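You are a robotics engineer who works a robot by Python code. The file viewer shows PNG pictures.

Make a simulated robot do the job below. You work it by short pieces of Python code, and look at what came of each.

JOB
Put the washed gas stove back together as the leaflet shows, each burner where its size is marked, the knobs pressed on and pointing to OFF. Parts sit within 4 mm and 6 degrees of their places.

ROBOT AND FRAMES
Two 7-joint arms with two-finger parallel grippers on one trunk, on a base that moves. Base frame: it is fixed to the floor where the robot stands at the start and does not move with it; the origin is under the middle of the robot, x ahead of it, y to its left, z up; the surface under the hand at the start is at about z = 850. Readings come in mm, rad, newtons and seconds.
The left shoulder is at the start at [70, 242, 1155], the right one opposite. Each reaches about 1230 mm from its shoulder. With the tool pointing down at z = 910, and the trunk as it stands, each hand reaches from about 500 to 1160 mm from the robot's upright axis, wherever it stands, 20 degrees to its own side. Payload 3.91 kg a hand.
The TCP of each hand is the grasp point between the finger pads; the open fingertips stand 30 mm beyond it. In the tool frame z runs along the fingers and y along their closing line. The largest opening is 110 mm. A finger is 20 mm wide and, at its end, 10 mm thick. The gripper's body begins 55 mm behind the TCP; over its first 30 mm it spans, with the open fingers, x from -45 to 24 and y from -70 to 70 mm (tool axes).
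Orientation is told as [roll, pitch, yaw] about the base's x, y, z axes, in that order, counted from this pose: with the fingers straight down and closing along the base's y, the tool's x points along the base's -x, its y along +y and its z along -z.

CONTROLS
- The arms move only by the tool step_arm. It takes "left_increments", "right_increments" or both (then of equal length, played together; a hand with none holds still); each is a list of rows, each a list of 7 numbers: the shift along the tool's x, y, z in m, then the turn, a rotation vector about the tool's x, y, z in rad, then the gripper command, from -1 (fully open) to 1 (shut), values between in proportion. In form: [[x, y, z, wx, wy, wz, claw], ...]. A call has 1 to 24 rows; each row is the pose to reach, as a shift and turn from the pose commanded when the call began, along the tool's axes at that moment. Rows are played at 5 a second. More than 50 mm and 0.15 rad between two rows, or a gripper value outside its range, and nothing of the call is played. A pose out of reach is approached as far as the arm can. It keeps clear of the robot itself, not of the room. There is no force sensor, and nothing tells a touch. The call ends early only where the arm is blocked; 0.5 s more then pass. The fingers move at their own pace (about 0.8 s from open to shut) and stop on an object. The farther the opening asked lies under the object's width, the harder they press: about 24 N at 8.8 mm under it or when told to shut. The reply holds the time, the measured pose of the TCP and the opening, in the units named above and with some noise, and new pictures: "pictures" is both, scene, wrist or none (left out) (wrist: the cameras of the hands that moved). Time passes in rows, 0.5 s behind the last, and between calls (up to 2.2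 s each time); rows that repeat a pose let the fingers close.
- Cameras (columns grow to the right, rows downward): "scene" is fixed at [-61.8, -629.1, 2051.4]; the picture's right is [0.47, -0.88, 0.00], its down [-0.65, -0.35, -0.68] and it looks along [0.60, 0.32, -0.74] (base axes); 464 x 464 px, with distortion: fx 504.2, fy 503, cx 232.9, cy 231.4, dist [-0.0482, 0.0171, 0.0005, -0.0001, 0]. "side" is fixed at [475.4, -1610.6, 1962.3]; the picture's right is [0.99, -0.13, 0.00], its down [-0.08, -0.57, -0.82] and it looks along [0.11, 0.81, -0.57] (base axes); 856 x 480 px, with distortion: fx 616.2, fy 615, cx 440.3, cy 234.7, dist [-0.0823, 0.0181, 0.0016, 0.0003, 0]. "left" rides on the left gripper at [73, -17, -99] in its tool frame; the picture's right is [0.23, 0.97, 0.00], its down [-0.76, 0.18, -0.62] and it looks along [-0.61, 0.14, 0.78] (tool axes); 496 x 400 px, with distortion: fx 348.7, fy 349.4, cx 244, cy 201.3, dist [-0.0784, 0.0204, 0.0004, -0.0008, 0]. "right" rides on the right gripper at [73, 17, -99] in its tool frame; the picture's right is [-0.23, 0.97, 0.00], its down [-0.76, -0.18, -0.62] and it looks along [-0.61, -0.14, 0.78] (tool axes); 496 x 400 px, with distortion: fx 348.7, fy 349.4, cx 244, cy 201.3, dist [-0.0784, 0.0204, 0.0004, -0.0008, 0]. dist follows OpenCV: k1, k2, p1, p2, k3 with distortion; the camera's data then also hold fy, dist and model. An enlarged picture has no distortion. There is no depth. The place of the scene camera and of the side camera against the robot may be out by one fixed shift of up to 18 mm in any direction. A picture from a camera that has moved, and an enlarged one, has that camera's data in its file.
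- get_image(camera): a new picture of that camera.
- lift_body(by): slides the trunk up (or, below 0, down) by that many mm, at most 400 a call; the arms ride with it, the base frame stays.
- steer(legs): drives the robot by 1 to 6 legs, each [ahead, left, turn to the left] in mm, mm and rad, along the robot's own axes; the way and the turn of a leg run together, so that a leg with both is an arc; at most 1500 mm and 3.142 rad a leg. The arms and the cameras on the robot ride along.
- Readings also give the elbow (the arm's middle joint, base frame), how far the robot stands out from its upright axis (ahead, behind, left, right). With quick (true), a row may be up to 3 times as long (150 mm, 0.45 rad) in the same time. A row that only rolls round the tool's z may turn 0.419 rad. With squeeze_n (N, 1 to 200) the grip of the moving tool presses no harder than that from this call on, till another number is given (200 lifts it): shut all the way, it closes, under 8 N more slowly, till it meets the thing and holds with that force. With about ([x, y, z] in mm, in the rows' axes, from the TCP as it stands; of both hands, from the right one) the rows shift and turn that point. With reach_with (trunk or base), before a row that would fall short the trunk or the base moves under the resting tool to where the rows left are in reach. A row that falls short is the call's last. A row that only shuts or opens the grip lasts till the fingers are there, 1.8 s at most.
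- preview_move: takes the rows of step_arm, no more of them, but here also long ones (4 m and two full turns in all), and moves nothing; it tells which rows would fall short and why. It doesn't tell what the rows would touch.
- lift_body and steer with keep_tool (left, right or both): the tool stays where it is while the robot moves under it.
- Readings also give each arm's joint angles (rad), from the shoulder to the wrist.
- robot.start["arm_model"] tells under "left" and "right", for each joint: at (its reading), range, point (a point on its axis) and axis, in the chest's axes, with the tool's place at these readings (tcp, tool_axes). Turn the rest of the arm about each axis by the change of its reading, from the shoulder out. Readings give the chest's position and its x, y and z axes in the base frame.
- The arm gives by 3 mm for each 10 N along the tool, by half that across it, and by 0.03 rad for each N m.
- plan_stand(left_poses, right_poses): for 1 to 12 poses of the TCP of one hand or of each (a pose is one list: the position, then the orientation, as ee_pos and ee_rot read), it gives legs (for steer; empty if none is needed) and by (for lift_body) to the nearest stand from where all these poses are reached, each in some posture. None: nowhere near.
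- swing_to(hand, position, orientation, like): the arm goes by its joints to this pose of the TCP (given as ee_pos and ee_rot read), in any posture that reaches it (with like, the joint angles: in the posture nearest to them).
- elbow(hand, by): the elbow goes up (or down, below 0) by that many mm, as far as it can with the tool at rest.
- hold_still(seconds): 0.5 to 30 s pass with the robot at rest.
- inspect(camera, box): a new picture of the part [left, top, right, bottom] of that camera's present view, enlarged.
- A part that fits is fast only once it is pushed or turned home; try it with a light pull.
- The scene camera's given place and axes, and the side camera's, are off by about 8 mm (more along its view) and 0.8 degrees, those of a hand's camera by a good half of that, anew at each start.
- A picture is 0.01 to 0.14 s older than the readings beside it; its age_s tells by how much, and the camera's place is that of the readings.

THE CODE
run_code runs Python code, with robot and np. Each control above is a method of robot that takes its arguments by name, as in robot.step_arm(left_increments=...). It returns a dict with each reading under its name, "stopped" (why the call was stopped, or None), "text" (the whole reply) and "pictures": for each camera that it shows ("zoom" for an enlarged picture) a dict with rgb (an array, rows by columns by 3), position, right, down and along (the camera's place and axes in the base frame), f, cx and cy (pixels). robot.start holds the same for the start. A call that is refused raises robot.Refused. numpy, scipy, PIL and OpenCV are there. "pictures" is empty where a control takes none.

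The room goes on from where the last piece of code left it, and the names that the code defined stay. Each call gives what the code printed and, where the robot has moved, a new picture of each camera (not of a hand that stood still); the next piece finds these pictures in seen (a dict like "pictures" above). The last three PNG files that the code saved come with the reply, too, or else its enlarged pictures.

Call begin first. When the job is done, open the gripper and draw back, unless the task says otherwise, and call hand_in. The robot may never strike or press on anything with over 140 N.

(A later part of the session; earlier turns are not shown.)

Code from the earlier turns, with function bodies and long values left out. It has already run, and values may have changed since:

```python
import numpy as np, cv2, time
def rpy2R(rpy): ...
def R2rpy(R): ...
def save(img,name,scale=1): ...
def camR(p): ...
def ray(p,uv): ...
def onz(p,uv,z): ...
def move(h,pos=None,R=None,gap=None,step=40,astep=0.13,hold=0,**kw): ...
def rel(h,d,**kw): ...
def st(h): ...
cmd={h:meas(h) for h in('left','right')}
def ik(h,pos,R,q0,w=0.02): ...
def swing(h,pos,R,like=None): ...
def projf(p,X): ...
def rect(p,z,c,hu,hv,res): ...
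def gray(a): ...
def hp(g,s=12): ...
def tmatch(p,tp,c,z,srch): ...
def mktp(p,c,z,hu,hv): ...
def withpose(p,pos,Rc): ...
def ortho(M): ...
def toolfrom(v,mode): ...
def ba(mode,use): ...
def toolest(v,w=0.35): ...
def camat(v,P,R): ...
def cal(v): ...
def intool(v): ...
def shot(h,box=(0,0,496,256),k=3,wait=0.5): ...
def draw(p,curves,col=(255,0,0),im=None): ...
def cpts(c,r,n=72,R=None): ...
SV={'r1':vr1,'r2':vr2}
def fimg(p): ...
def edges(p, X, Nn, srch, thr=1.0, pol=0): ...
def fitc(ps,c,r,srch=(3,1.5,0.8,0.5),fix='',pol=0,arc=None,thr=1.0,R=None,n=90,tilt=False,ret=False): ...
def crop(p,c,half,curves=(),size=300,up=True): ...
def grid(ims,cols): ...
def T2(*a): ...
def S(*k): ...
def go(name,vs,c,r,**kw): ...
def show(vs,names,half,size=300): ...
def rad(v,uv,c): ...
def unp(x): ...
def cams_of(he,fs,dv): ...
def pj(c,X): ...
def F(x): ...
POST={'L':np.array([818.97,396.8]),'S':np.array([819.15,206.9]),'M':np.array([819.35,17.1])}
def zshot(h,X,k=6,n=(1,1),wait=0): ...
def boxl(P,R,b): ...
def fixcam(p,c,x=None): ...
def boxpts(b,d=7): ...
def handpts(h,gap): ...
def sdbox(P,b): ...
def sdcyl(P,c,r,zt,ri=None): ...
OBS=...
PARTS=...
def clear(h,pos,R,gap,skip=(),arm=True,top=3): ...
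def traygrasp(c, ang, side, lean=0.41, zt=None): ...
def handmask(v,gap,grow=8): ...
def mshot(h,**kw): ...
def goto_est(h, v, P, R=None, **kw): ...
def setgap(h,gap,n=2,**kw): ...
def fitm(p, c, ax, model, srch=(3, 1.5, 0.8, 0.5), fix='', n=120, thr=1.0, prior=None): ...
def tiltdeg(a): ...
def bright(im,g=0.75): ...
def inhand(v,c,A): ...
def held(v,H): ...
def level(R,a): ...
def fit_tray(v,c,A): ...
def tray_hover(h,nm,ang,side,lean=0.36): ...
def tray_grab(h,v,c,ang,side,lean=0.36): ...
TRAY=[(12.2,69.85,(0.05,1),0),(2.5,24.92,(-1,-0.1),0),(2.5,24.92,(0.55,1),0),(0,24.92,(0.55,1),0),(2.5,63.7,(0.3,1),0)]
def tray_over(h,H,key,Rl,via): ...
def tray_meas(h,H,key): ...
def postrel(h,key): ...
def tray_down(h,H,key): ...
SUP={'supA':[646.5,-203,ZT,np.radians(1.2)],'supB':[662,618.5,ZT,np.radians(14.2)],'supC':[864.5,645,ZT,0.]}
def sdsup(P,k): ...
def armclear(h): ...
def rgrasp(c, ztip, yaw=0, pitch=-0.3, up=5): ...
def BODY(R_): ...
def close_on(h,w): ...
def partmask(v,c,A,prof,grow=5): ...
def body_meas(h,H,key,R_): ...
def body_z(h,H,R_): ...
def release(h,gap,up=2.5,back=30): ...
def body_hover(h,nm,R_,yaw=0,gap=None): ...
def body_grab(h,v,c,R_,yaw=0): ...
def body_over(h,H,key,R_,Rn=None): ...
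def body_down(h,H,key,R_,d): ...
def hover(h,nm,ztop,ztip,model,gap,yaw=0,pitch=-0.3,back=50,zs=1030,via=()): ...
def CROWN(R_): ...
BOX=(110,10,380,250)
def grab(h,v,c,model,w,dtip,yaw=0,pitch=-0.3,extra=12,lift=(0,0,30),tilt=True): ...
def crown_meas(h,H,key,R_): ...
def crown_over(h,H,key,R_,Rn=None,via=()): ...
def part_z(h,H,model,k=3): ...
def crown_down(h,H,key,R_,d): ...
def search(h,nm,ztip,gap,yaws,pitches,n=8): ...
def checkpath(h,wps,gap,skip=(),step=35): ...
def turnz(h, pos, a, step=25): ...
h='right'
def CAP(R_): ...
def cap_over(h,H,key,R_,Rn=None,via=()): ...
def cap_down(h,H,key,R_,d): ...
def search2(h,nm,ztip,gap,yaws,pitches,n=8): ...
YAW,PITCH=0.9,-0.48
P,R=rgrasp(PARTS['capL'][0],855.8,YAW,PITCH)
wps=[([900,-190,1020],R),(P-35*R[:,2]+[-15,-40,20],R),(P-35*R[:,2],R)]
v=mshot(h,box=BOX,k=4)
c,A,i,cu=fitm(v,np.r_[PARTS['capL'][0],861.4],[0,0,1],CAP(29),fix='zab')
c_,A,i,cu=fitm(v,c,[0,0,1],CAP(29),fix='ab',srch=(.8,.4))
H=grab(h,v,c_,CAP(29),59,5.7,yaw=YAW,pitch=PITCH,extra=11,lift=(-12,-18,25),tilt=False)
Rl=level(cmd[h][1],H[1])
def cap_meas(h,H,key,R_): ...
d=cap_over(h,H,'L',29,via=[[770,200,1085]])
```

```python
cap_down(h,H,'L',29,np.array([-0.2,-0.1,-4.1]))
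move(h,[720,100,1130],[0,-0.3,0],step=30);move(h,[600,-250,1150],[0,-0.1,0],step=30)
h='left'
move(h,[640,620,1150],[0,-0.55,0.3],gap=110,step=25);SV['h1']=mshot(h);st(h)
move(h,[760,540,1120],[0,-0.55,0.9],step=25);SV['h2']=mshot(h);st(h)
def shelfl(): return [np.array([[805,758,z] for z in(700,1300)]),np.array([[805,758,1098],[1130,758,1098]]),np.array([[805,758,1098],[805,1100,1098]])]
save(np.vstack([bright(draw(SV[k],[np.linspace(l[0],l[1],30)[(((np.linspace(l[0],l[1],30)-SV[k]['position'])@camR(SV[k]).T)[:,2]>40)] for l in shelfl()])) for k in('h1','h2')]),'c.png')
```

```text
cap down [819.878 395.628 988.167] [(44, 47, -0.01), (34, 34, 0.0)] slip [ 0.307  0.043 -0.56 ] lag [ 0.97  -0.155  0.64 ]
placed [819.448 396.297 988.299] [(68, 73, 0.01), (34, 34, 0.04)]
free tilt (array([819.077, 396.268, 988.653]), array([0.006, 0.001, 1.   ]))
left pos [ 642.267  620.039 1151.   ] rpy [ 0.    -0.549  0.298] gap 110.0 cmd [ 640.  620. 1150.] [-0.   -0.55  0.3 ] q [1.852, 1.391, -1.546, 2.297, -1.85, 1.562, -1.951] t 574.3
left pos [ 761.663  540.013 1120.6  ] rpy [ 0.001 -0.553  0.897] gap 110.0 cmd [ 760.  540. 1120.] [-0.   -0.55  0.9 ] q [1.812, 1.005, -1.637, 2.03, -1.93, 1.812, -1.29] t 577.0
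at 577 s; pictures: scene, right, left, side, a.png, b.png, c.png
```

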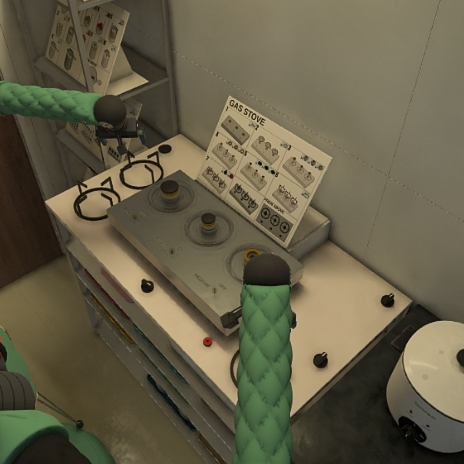

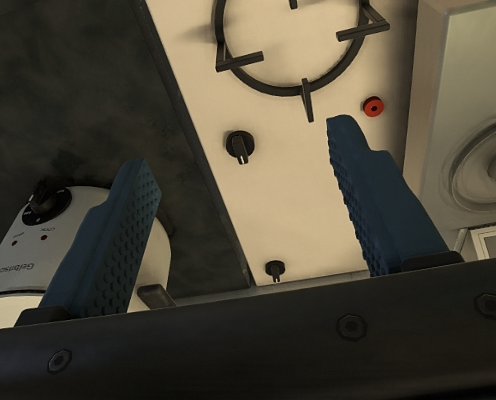

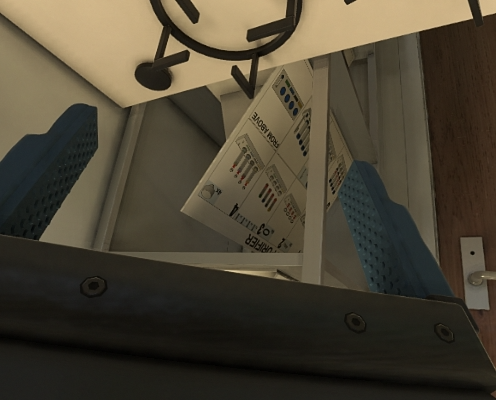

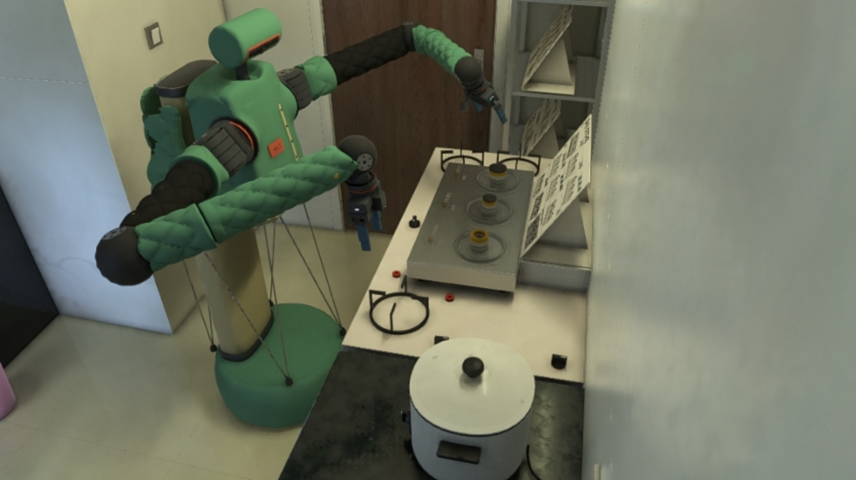

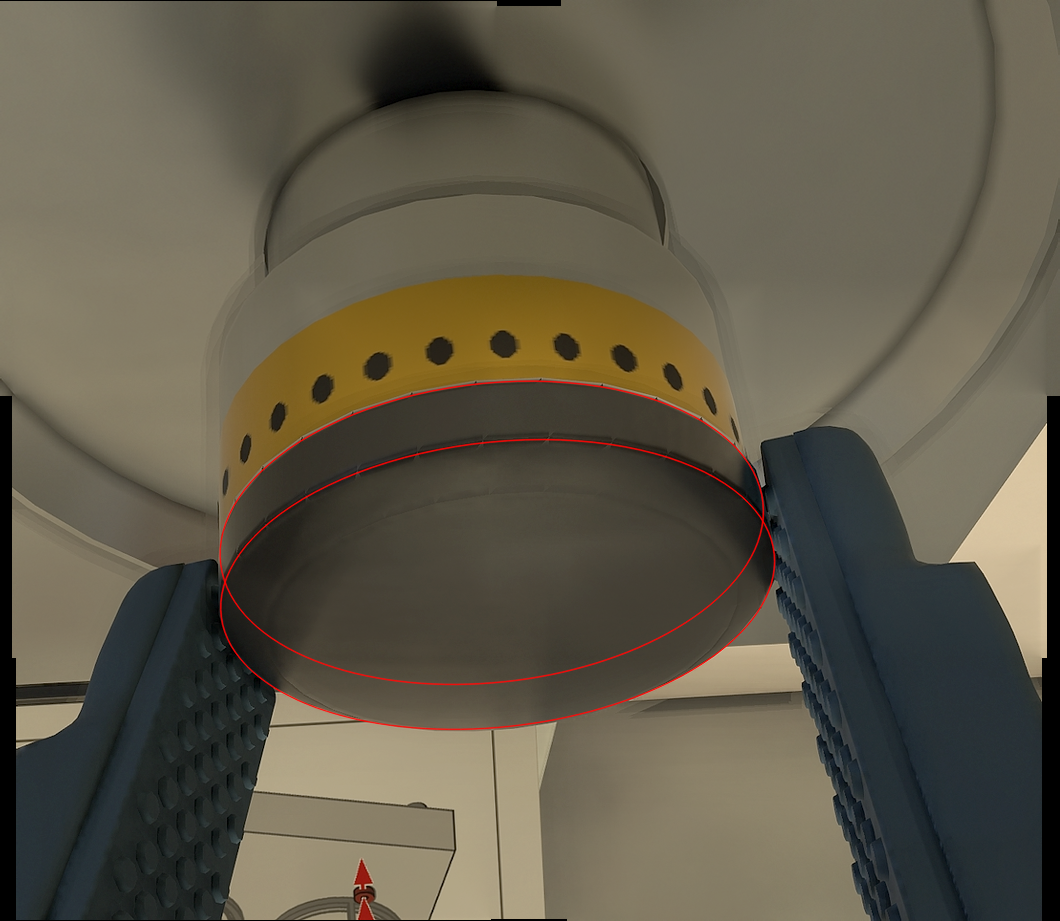

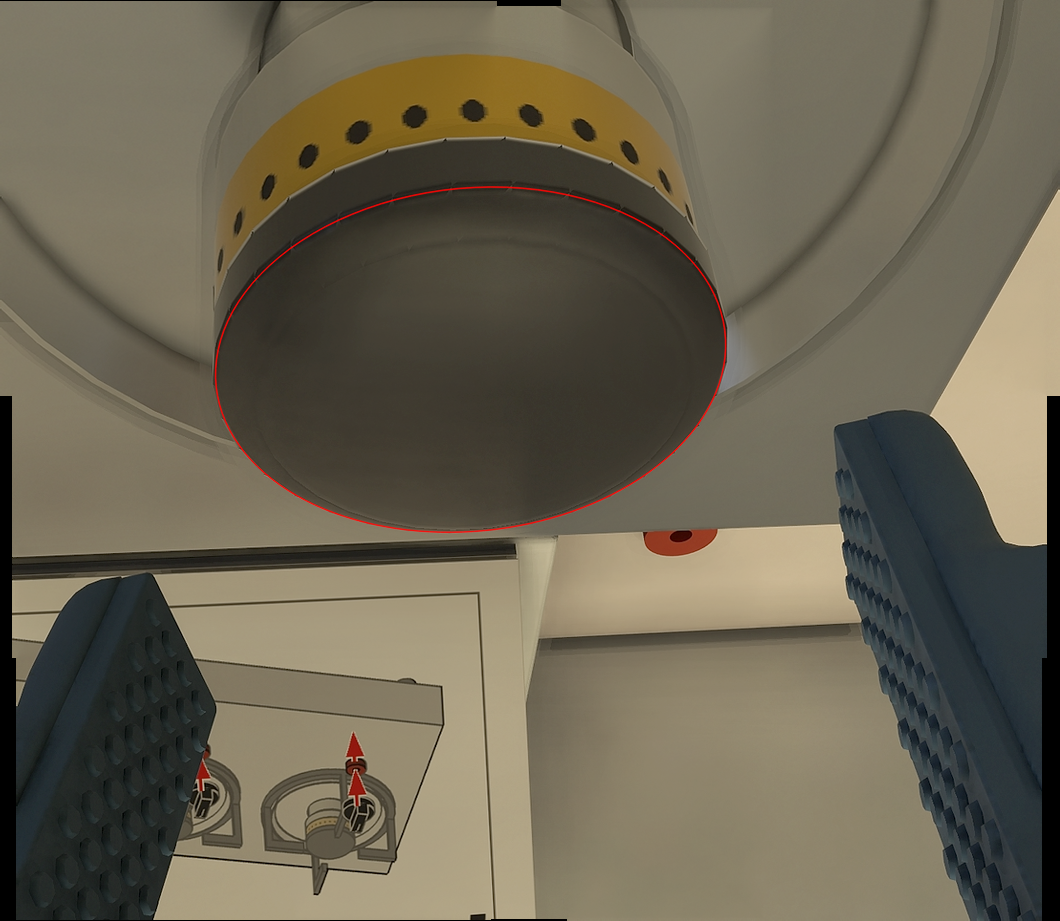

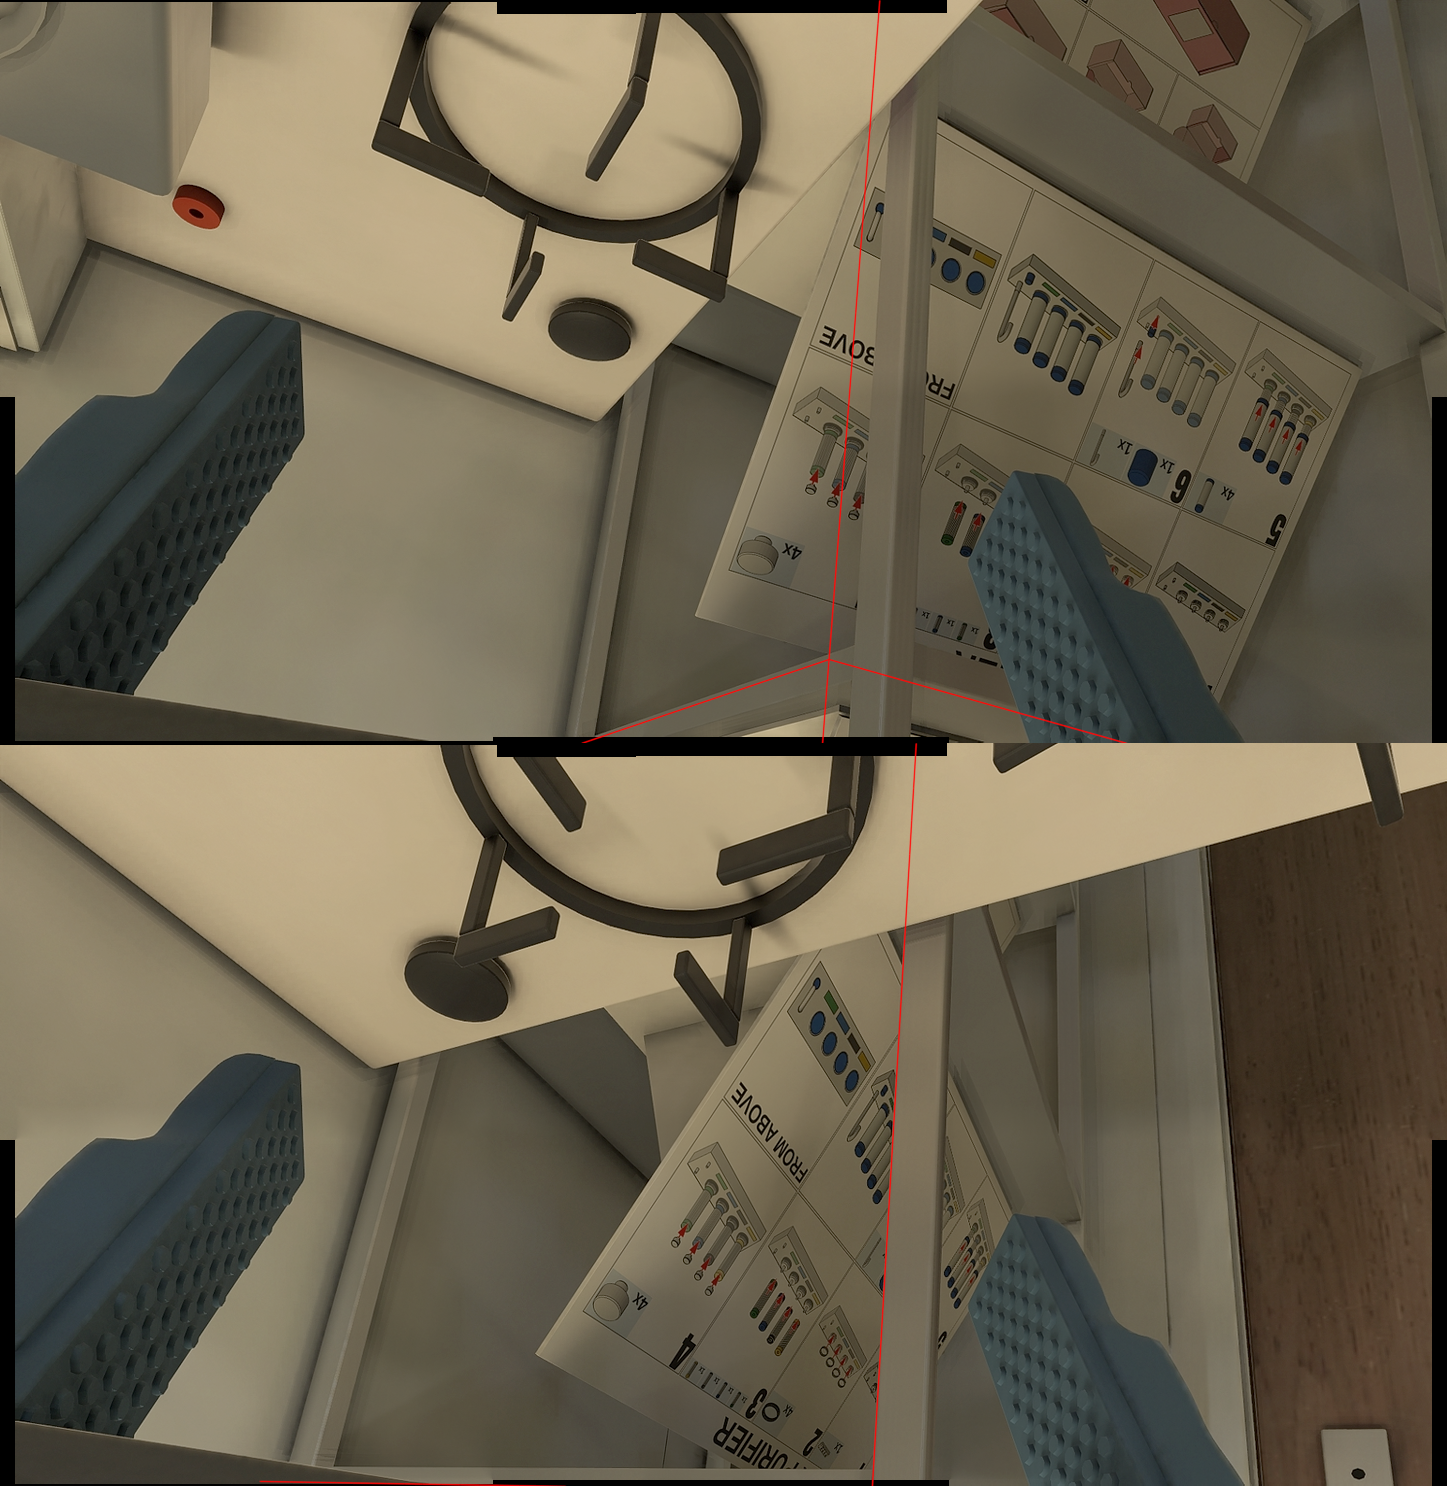

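```python
def vline(a,ua,b,ub):
    ra,rb=ray(SV[a],ua),ray(SV[b],ub);oa,ob=SV[a]['position'],SV[b]['position']
    t=np.linalg.solve(np.c_[ra[:2],-rb[:2]],(ob-oa)[:2]);return (oa+t[0]*ra)[:2]
print('left silhouettes',vline('h1',(868,500),'h2',(888,457)),'near corner',vline('h1',(897,500),'h2',(934,457)),'right',vline('h1',(921,500),'h2',(942,457)))
print('table edge',onz(SV['h1'],(598,421),850),onz(SV['h1'],(985,0),850),onz(SV['h2'],(1440,40),850))
for k in('h1','h2'): print(fitm(SV[k],[1015.4,707.4,861.4],[0,0,1],CAP(25),fix='zab')[::2])
```

```text
left silhouettes [811.234 774.951] near corner [791.766 774.346] right [791.684 785.599]
table edge [1128.259  755.781  850.   ] [730.211 756.367 850.   ] [615.167 753.663 850.   ]
(array([1016.605,  706.981,  861.4  ]), [(65, 65, -0.01), (19, 41, -0.18)])
(array([1015.984,  705.375,  861.4  ]), [(66, 66, 0.02), (17, 34, 0.09)])
at 577 s; pictures: none, as the robot has not moved
```

```python
OBS['shelf']=lambda P:sdbox(P,[788,1200,771,1500,0,2200])
PARTS['capM']=((1016,706.8),25.5,863)
search2('left','capM',854.5,61,np.arange(0.9,1.9,0.12),[-0.5,-0.45,-0.4],6)
YAW,PITCH=1.3,-0.46
P,R=rgrasp(PARTS['capM'][0],855.8,YAW,PITCH)
wps=[([860,590,1050],R),([990,640,1000],R),(P-35*R[:,2]+[0,-5,25],R),(P-35*R[:,2],R)]
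print(checkpath(h,wps+[(P,R)],62,('capM',)))
```

```text
-0.45 1.26 [(20.8, 'body', 'supC'), (23.5, 'fore', 'shelf'), (34.2, 'fing', 'supC')] [ 1.5   0.73 -1.7   1.1  -1.99  1.44 -1.43]
-0.45 1.14 [(20.6, 'fore', 'shelf'), (21.7, 'body', 'supC'), (29.5, 'body', 'shelf')] [ 1.51  0.75 -1.7   1.14 -2.    1.39 -1.52]
-0.4 1.38 [(18.9, 'body', 'supC'), (21.1, 'fore', 'shelf'), (33.3, 'fing', 'supC')] [ 1.49  0.71 -1.67  1.05 -1.94  1.48 -1.36]
-0.4 1.86 [(18.9, 'body', 'supC'), (26.1, 'cam', 'wall'), (26.4, 'body', 'wall')] [ 1.48  0.61 -1.64  0.86 -1.89  1.64 -1.01]
-0.45 1.86 [(18.7, 'body', 'supC'), (24.5, 'body', 'wall'), (24.7, 'cam', 'wall')] [ 1.48  0.6  -1.66  0.85 -1.92  1.66 -1.01]
-0.5 1.86 [(18.6, 'body', 'supC'), (22.7, 'fore', 'wall'), (22.8, 'body', 'wall')] [ 1.48  0.58 -1.68  0.84 -1.94  1.68 -1.  ]
[(18.2, 'body', 'supC'), (31.2, 'fing', 'supC'), (34.3, 'fore', 'shelf')]
at 577 s; pictures: none, as the robot has not moved
```

```python
for (p,r_),s in zip(wps,(25,18,12,10)):
    move(h,p,r_,gap=62,step=s);a=armclear(h);print(a);assert a[0][0][0]>10
v=mshot(h,box=BOX,k=4);st(h)
c,A,i,cu=fitm(v,np.r_[PARTS['capM'][0],861.4],[0,0,1],CAP(25),fix='zab');print(c,i)
c_,A,i,cu=fitm(v,c,[0,0,1],CAP(25),fix='ab',srch=(.8,.4));print(c_,i)
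save(bright(draw(v,cu)),'a.png')
```

```text
([(105.0, 'shelf'), (161.3, 'leaflet')], array([ 449.,  841., 1216.]))
([(51.0, 'shelf'), (74.7, 'leaflet')], array([ 510.,  780., 1200.]))
([(30.8, 'shelf'), (81.6, 'wall')], array([ 514.,  775., 1174.]))
([(28.0, 'shelf'), (82.0, 'wall')], array([ 514.,  779., 1163.]))
left pos [1008.669  680.935  914.1  ] rpy [ 0.001 -0.457  1.295] gap 62.7 cmd [1008.944  681.382  914.043] [-0.   -0.46  1.3 ] q [1.562, 0.747, -1.717, 1.176, -1.972, 1.504, -1.361] t 585.3
[1016.206  705.643  861.4  ] [(71, 71, 0.13), (36, 36, 0.08)]
[1016.358  706.305  860.779] [(71, 71, 0.0), (36, 36, 0.01)]
at 585 s; pictures: scene, left, side, a.png
```

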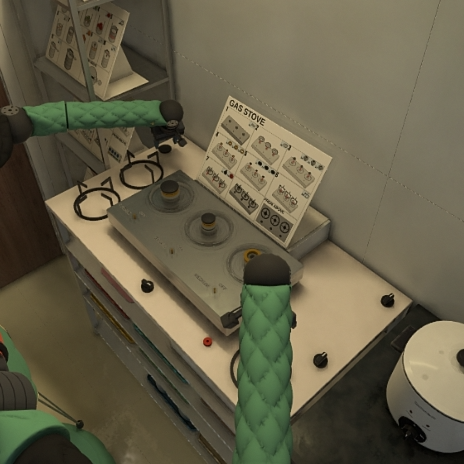

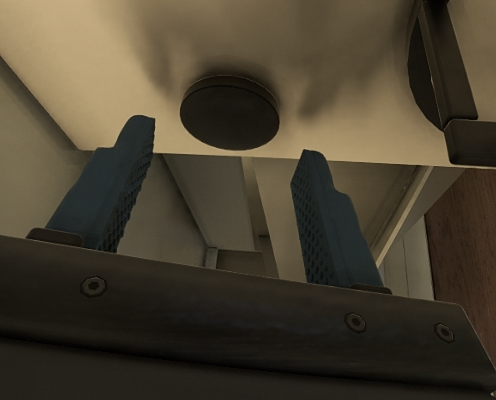

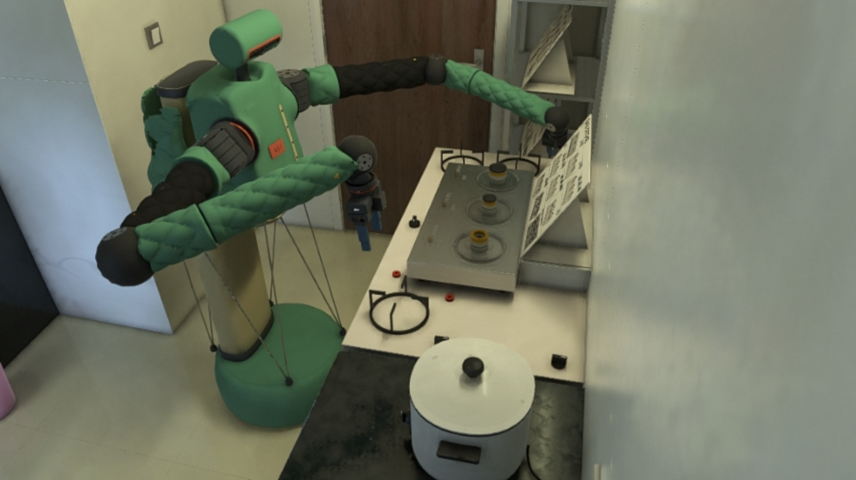

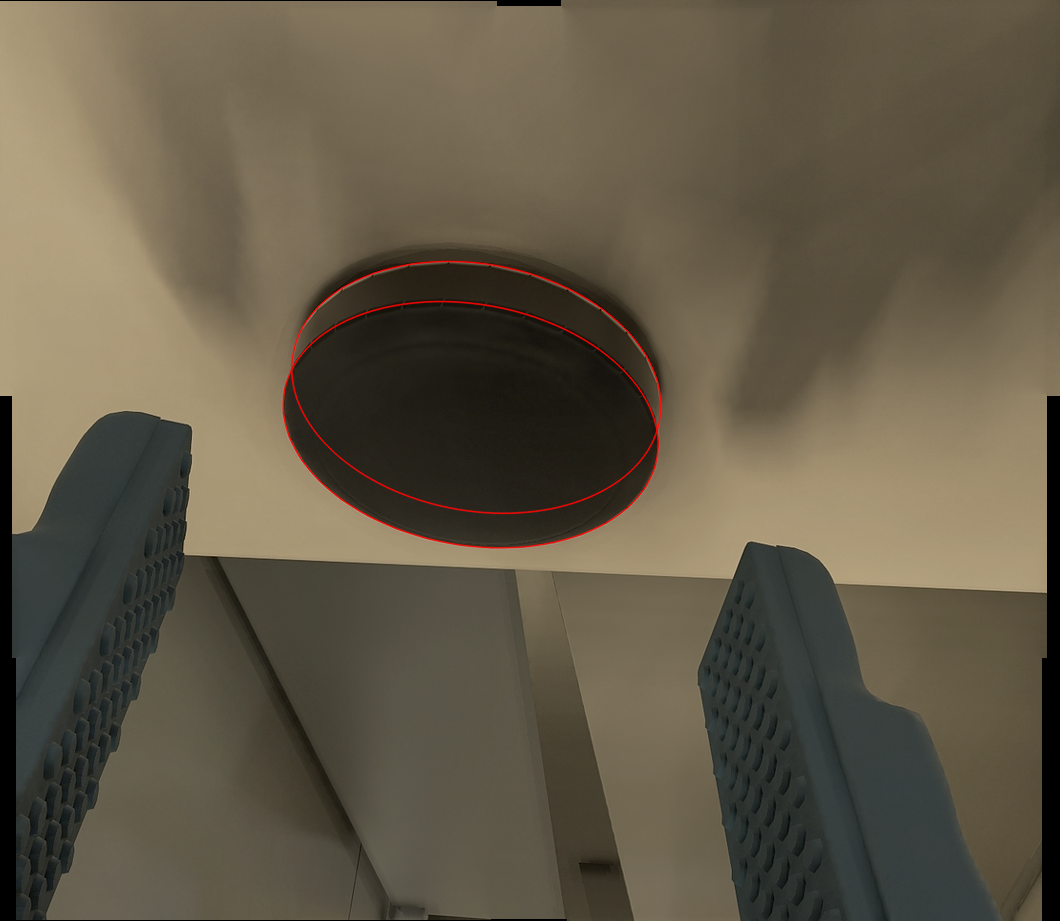

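```python
H=grab(h,v,c_,CAP(25),51,5.7,yaw=YAW,pitch=PITCH,extra=11,lift=(-3,-18,25),tilt=False)
move(h,[990,640,1000],step=14);move(h,[860,590,1050],step=20);print(armclear(h))
turnz(h,[770,450,1090],-1.6)
Rl=level(cmd[h][1],H[1]);print(clear(h,np.r_[POST['M'],990]-Rl@H[0],Rl,51,skip=('crM','bodyM','postM')))
d=cap_over(h,H,'M',25,via=[[770,200,1090]]);print(d)
```

```text
down [1017.026  707.703  861.597] [(72, 72, -0.0), (25, 32, -0.02)] (array([ 0.185, -0.157, 23.771]), array([-0.443,  0.001, -0.896]))
gap 49.8
held [1014.691  690.285  895.996] [-0.002 -0.005  1.   ] [(46, 46, 0.0), (35, 36, 0.0)] (array([-0.42 ,  0.221, 25.323]), array([-0.443,  0.001, -0.896]))
([(106.1, 'shelf'), (160.7, 'leaflet')], array([ 450.,  838., 1222.]))
([(33.2, 'fing', 'trayA'), (45.0, 'fing', 'stove'), (90.1, 'fing', 'trayB')], (array([ 1.63,  0.25, -1.63,  1.68, -1.94,  1.34, -1.95]), np.float64(0.0)))
cap [ 818.594   16.931 1018.719] [-0.001 -0.001  1.   ] [(46, 47, -0.01), (30, 35, 0.01)] slip [ 0.415 -0.24  -0.463]
crown [818.122  16.723 982.3  ] [(85, 85, -0.01), (89, 89, 0.03)]
offset [ -0.482  -0.214 -25.119] [ -1.077  -0.091 -24.419]
cap [ 817.776   17.005 1000.077] [-0.002  0.001  1.   ] [(46, 46, 0.01), (28, 28, -0.0)] slip [ 0.749 -0.093 -0.996]
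crown [818.814  16.301 982.896] [(58, 58, 0.0), (22, 22, 0.0)]
offset [ 1.012 -0.688 -5.881] [ 0.907 -0.664 -5.777]
[ 0.959 -0.676 -5.829]
at 608 s; pictures: scene, left, side, b.png, a.png
```

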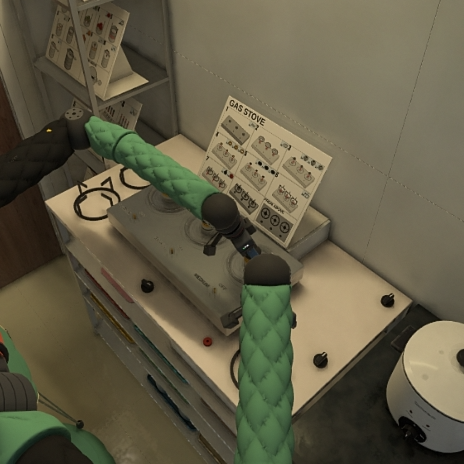

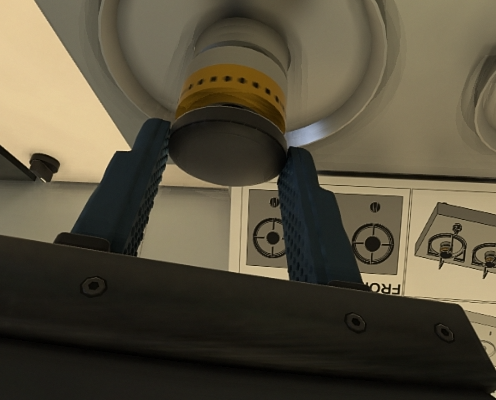

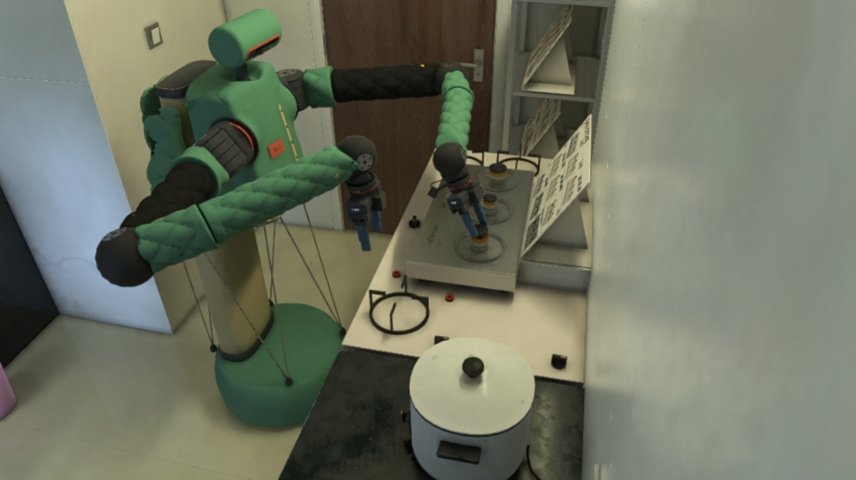

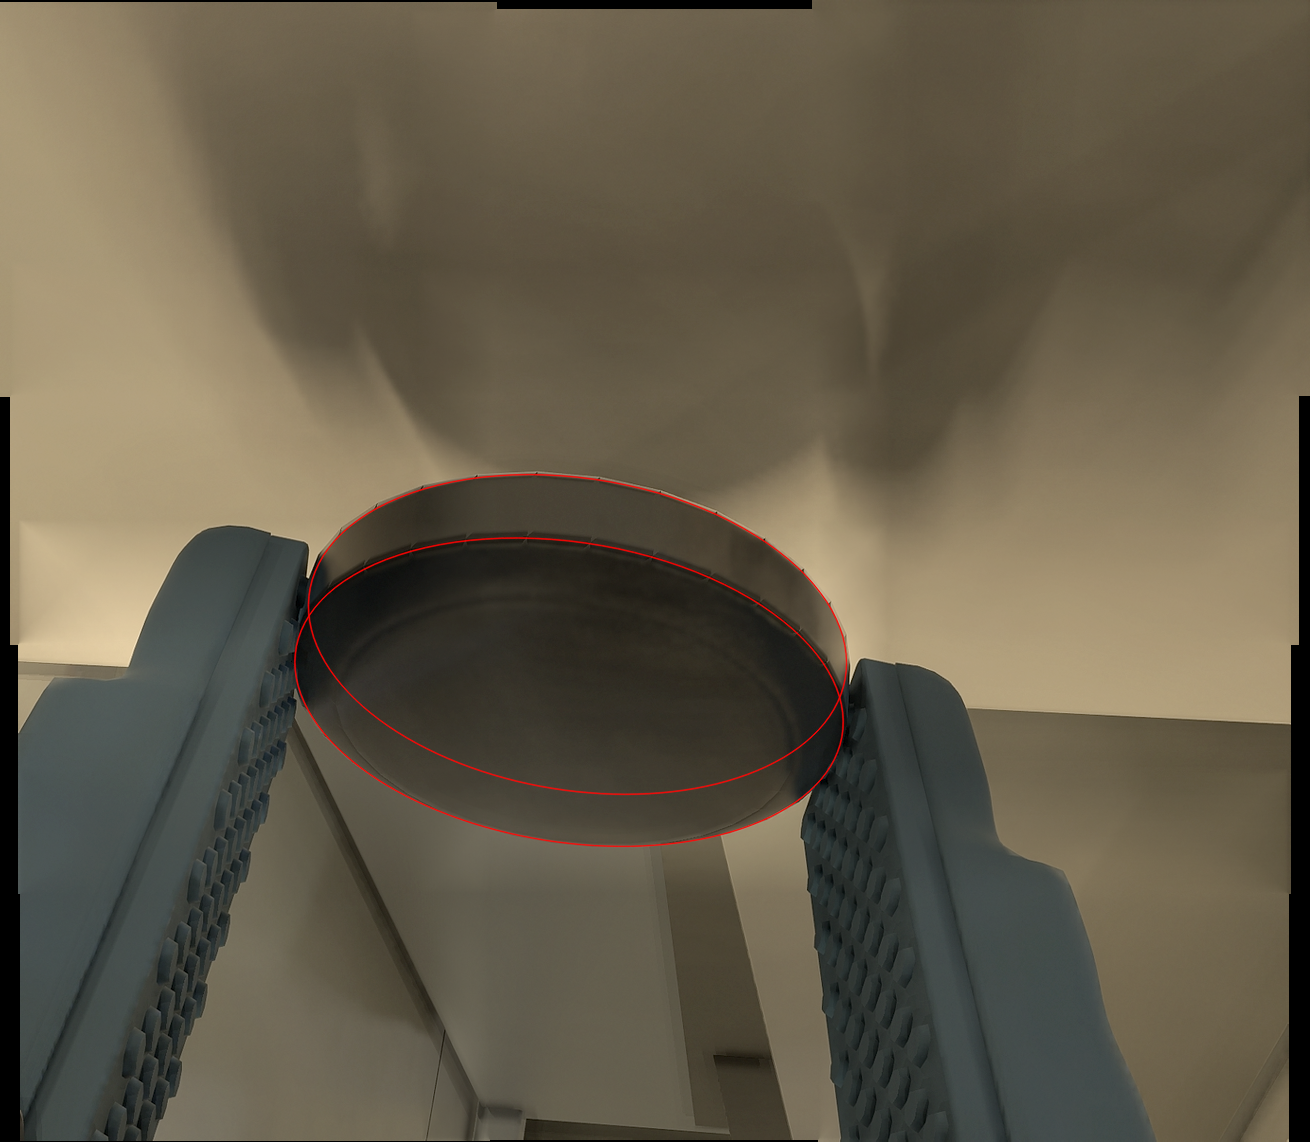

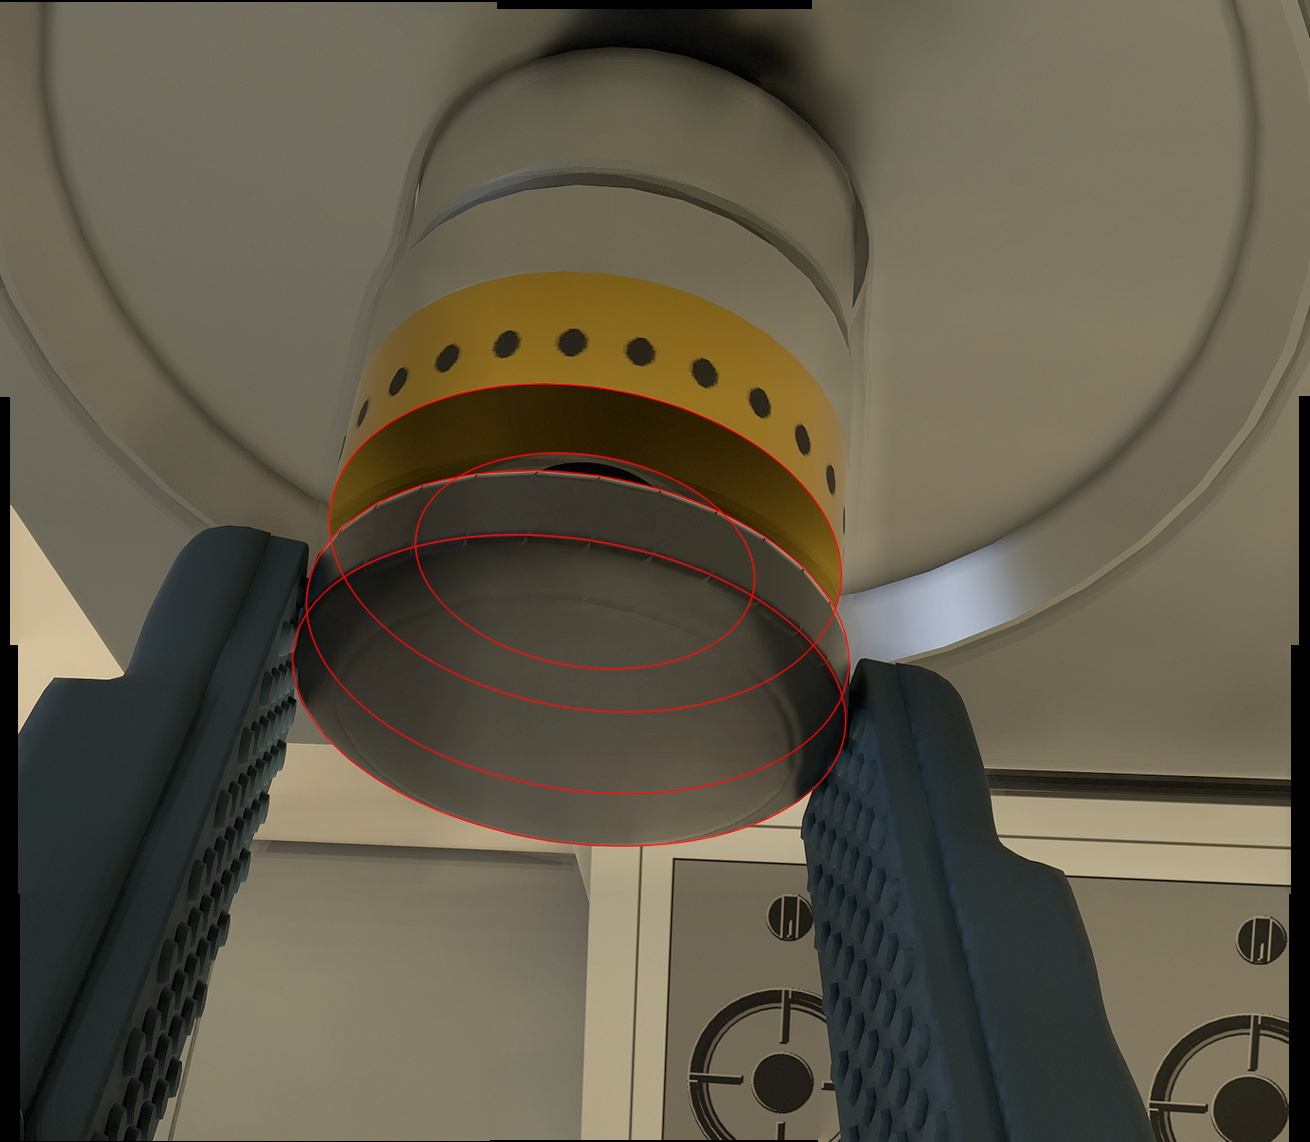

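```python
import inspect as _i
print(h, d)
cap_down(h,H,'M',25,d)
```

```text
left [ 0.959 -0.676 -5.829]
cap down [819.12   16.759 987.829] [(45, 46, -0.01), (35, 35, -0.0)] slip [ 0.277  0.007 -0.406] lag [0.119 0.252 0.847]
placed [819.832  17.179 987.991] [(63, 71, 0.01), (35, 35, 0.03)]
free tilt (array([819.387,  17.277, 988.432]), array([ 0.007, -0.002,  1.   ]))
at 615 s; pictures: scene, left, side, a.png, b.png
```

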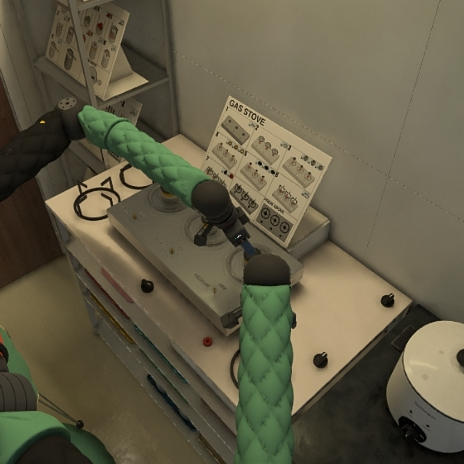

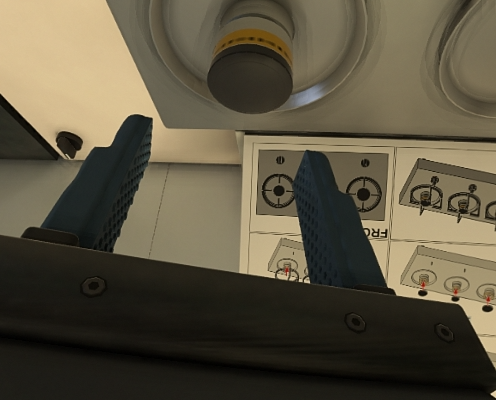

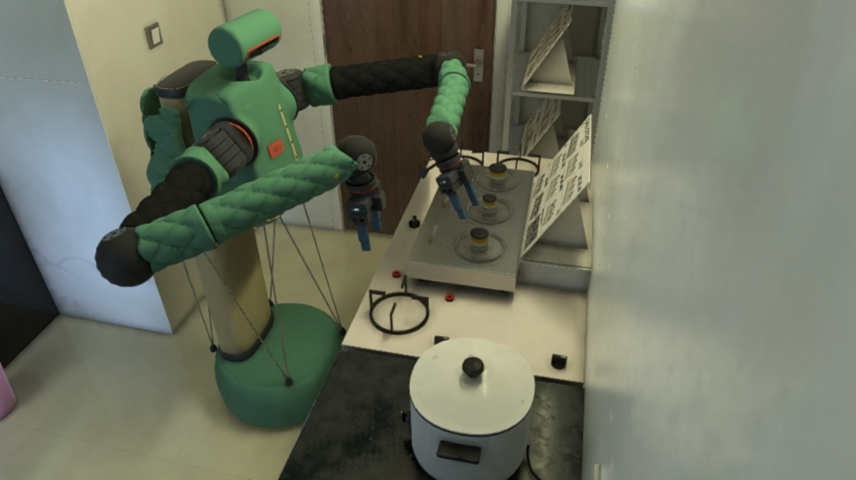

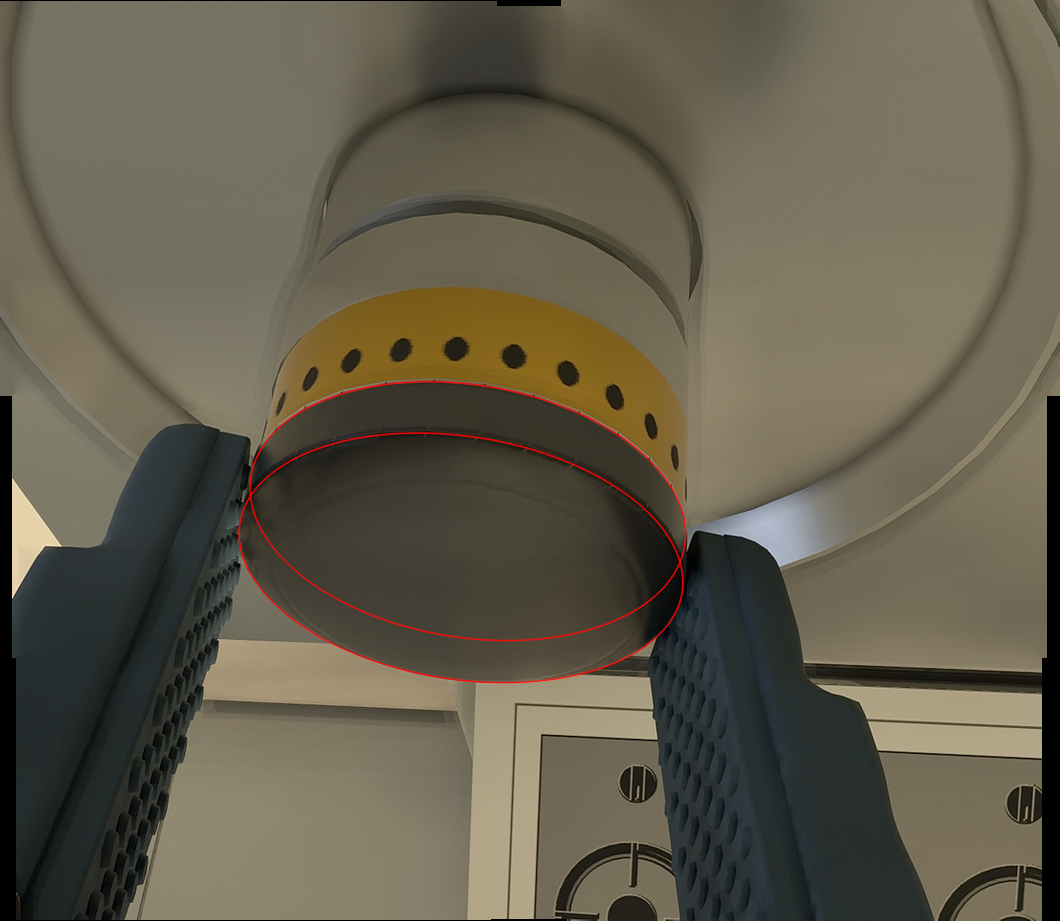

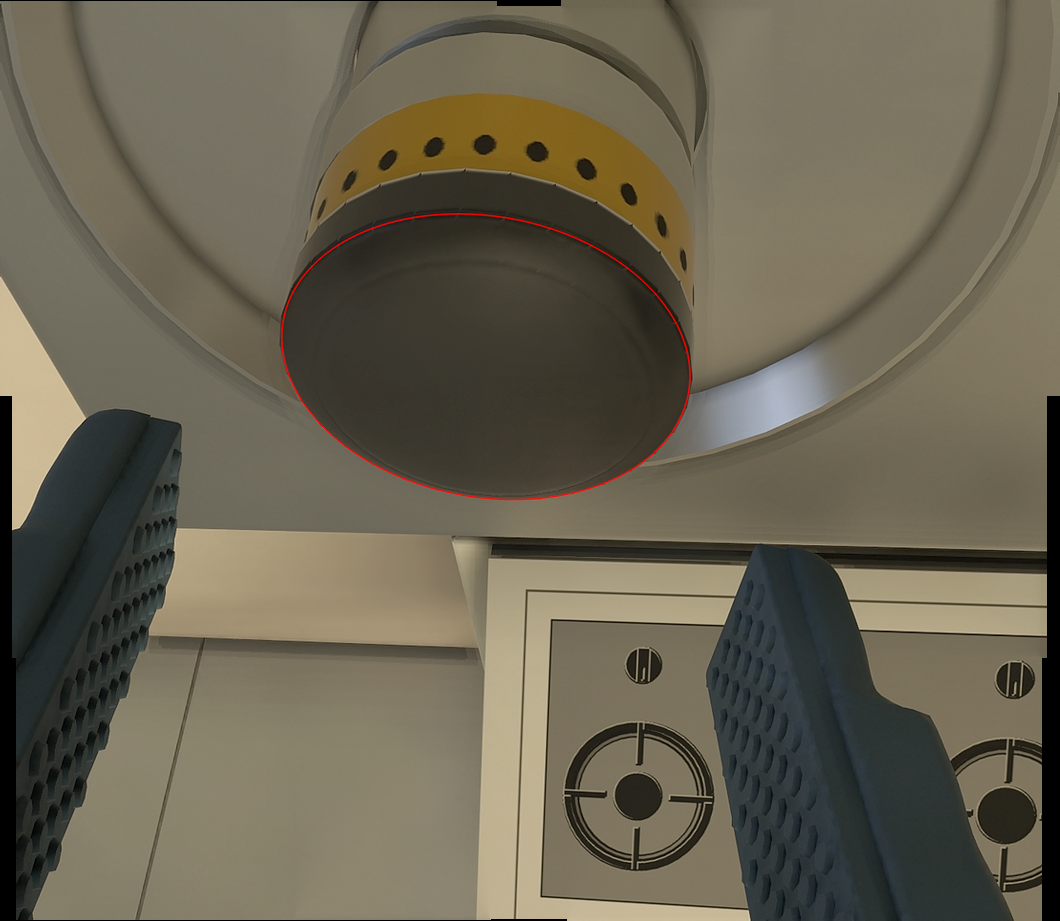

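```python
import types
print(OBS); print(PARTS); print(SUP); print(TRAY)
print(cmd['left'][0],R2rpy(cmd['left'][1]),cmd['right'][0])
```

```text
rpy2R (rpy)
R2rpy (R)
save (img, name, scale=1)
camK (p)
camR (p)
ray (p, uv)
onz (p, uv, z)
proj (p, X)
tri (obs)
upd (r)
meas (h, r=None)
resync (h)
g2c (gap)
path (h, pos, R, step, astep, start=None)
rows_of (h, poses, gs)
play (h, poses, gs=None, tol=6, **kw)
move (h, pos=None, R=None, gap=None, step=40, astep=0.13, hold=0, **kw)
rel (h, d, **kw)
st (h)
prev (h, pos, R)
img (c)
zoom (c, box)
zoomat (c, uv, half)
camW (p)
mosaic (tiles, f=None)
hires (c, box=(0, 0, 496, 280), k=3)
lookpose (h, target, dist, rpy, uv=(244, 110))
prevs (h, poses)
settle (s=0.5)
shot (h, box=(0, 0, 496, 256), k=3, wait=0.5)
sheet (ims, cols, w)
fk_chest (h, q)
chest ()
fk (h, q)
least_squares (fun, x0, jac='2-point', bounds=(-inf, inf), method='trf', ftol=1e-08, xtol=1e-08, gtol=1e-08, x_scale=None, loss='linear', f_scale=1.0, diff_step=None, tr_solver=None, tr_options=None, jac_sparsity=None, max_nfev=None, verbose=0, args=(), kwargs=None, callback=None, workers=None)
ik (h, pos, R, q0, w=0.02)
swing (h, pos, R, like=None)
projf (p, X)
rect (p, z, c, hu, hv, res)
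gray (a)
hp (g, s=12)
tmatch (p, tp, c, z, srch)
mktp (p, c, z, hu, hv)
withpose (p, pos, Rc)
ortho (M)
toolfrom (v, mode)
ba (mode, use)
toolest (v, w=0.35)
camat (v, P, R)
cal (v)
intool (v)
draw (p, curves, col=(255, 0, 0), im=None)
cpts (c, r, n=72, R=None)
map_coordinates (input, coordinates, output=None, order=3, mode='constant', cval=0.0, prefilter=True)
gaussian_filter1d (input, sigma, axis=-1, order=0, output=None, mode='reflect', cval=0.0, truncate=4.0, *, radius=None)
fimg (p)
edges (p, X, Nn, srch, thr=1.0, pol=0)
fitc (ps, c, r, srch=(3, 1.5, 0.8, 0.5), fix='', pol=0, arc=None, thr=1.0, R=None, n=90, tilt=False, ret=False)
crop (p, c, half, curves=(), size=300, up=True)
grid (ims, cols)
T2 (*a)
S (*k)
go (name, vs, c, r, **kw)
show (vs, names, half, size=300)
rad (v, uv, c)
unp (x)
cams_of (he, fs, dv)
pj (c, X)
F (x)
zshot (h, X, k=6, n=(1, 1), wait=0)
boxl (P, R, b)
fixcam (p, c, x=None)
boxpts (b, d=7)
handpts (h, gap)
sdbox (P, b)
sdcyl (P, c, r, zt, ri=None)
clear (h, pos, R, gap, skip=(), arm=True, top=3)
traygrasp (c, ang, side, lean=0.41, zt=None)
handmask (v, gap, grow=8)
mshot (h, **kw)
goto_est (h, v, P, R=None, **kw)
setgap (h, gap, n=2, **kw)
fitm (p, c, ax, model, srch=(3, 1.5, 0.8, 0.5), fix='', n=120, thr=1.0, prior=None)
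tiltdeg (a)
bright (im, g=0.75)
inhand (v, c, A)
held (v, H)
level (R, a)
fit_tray (v, c, A)
tray_hover (h, nm, ang, side, lean=0.36)
tray_grab (h, v, c, ang, side, lean=0.36)
tray_over (h, H, key, Rl, via)
tray_meas (h, H, key)
postrel (h, key)
tray_down (h, H, key)
sdsup (P, k)
armclear (h)
rgrasp (c, ztip, yaw=0, pitch=-0.3, up=5)
BODY (R_)
close_on (h, w)
partmask (v, c, A, prof, grow=5)
body_meas (h, H, key, R_)
body_z (h, H, R_)
release (h, gap, up=2.5, back=30)
body_hover (h, nm, R_, yaw=0, gap=None)
body_grab (h, v, c, R_, yaw=0)
body_over (h, H, key, R_, Rn=None)
body_down (h, H, key, R_, d)
CROWN (R_)
hover (h, nm, ztop, ztip, model, gap, yaw=0, pitch=-0.3, back=50, zs=1030, via=())
grab (h, v, c, model, w, dtip, yaw=0, pitch=-0.3, extra=12, lift=(0, 0, 30), tilt=True)
crown_meas (h, H, key, R_)
crown_over (h, H, key, R_, Rn=None, via=())
part_z (h, H, model, k=3)
crown_down (h, H, key, R_, d)
search (h, nm, ztip, gap, yaws, pitches, n=8)
checkpath (h, wps, gap, skip=(), step=35)
turnz (h, pos, a, step=25)
CAP (R_)
cap_meas (h, H, key, R_)
cap_over (h, H, key, R_, Rn=None, via=())
search2 (h, nm, ztip, gap, yaws, pitches, n=8)
shelfl ()
vline (a, ua, b, ub)
{'stove': <function <lambda> at 0x7f1876155e40>, 'stand': <function <lambda> at 0x7f1876156d40>, 'leaflet': <function <lambda> at 0x7f1876156020>, 'wall': <function <lambda> at 0x7f18761560c0>, 'pot': <function <lambda> at 0x7f18761dee80>, 'handle': <function <lambda> at 0x7f18761dede0>, 'shelf': <function <lambda> at 0x7f18761156c0>, 'supA': <function <lambda>.<locals>.<lambda> at 0x7f18761dc900>, 'supB': <function <lambda>.<locals>.<lambda> at 0x7f18761dfd80>, 'supC': <function <lambda>.<locals>.<lambda> at 0x7f18761defc0>}
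{'bodyM': ((np.float64(819.35), np.float64(17.1)), 25, 976), 'bodyL': ((np.float64(818.97), np.float64(396.8)), 29, 976), 'bodyS': ((np.float64(819.15), np.float64(206.9)), 21, 976), 'crL': ((np.float64(818.97), np.float64(396.8)), 29, 983), 'crM': ((np.float64(819.35), np.float64(17.1)), 25, 983), 'crS': ((np.float64(819.15), np.float64(206.9)), 21, 983), 'capS': ((np.float64(819.15), np.float64(206.9)), 21.5, 992), 'capL': ((np.float64(818.97), np.float64(396.8)), 29.5, 992), 'capM': ((np.float64(819.35), np.float64(17.1)), 25.5, 992), 'redA': ((764.1, -117.9), 12, 860), 'redB': ((595.7, -49.6), 12, 860), 'redC': ((1046.9, 488), 12, 860), 'knobA': ((779, -291), 19, 877), 'knobB': ((1070, -295), 19, 877), 'knobC': ((584, 210), 19, 877), 'trayA': ((np.float64(819.35), np.float64(17.1)), 70, 948), 'trayB': ((np.float64(819.15), np.float64(206.9)), 70, 948), 'trayC': ((np.float64(818.97), np.float64(396.8)), 70, 948), 'postM': ((np.float64(819.35), np.float64(17.1)), 24, 956), 'postS': ((np.float64(819.15), np.float64(206.9)), 24, 956), 'postL': ((np.float64(818.97), np.float64(396.8)), 24, 956)}
{'supA': [646.5, -203, 849.6, np.float64(0.020943951023931952)], 'supB': [662, 618.5, 849.6, np.float64(0.24783675378319478)], 'supC': [864.5, 645, 849.6, 0.0]}
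[(12.2, 69.85, (0.05, 1), 0), (2.5, 24.92, (-1, -0.1), 0), (2.5, 24.92, (0.55, 1), 0), (0, 24.92, (0.55, 1), 0), (2.5, 63.7, (0.3, 1), 0)]
[ 778.168   19.564 1080.013] [ 0.001 -0.459 -0.296] [ 600. -250. 1150.]
at 615 s; pictures: none, as the robot has not moved
```

```python
h='left'
def supgrasp(k,r0=75,depth=38,pitch=-0.2,side=0):
    u,v_,z,a=SUP[k];a=a+side*np.pi/2;R=rpy2R([0,pitch,a]);e=np.array([np.cos(a),np.sin(a),0])
    top=np.array([u,v_,z+68])-r0*e
    return top+(depth/np.cos(pitch)-30)*R[:,2],R
P,R=supgrasp('supB');print(P,R,clear(h,P,R,30,skip=('supB',)))
Ph=P-75*R[:,2]
wps=[([720,300,1130],R),([620,560,1110],R),(Ph+[0,0,40],R)]
print(checkpath(h,wps,40))
for p_,R_ in wps: move(h,p_,R_,gap=60,step=30)
st(h)
v=mshot(h,box=(0,0,496,300),k=3);SV['supB1']=v
save(bright(v['rgb']),'a.png');print(v.keys(),v['rgb'].shape)
```

```text
[590.981 600.529 909.002] [[-0.95  -0.245  0.193]
 [-0.24   0.969  0.049]
 [-0.199  0.    -0.98 ]] ([(51.5, 'body', 'stove'), (77.7, 'fing', 'stove'), (100.3, 'cam', 'stove')], (array([ 1.58,  1.39, -1.77,  2.29, -1.88,  1.35, -1.94]), np.float64(0.0)))
[(67.2, 'fing', 'capM'), (75.7, 'fing', 'supB'), (78.9, 'fing', 'capM')]
left pos [ 576.58   598.756 1024.8  ] rpy [ 0.    -0.201  0.249] gap 59.7 cmd [ 576.536  596.874 1022.507] [ 0.    -0.2    0.248] q [1.641, 1.428, -1.55, 2.351, -1.691, 1.548, -1.963] t 622.4
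dict_keys(['position', 'right', 'down', 'along', 'rgb', 'f', 'cx', 'cy', 'hand', 'tool', 'cmd', 'q', 'raw', 'T', 'mask']) (869, 1447, 3)
at 623 s; pictures: scene, left, side, a.png
```

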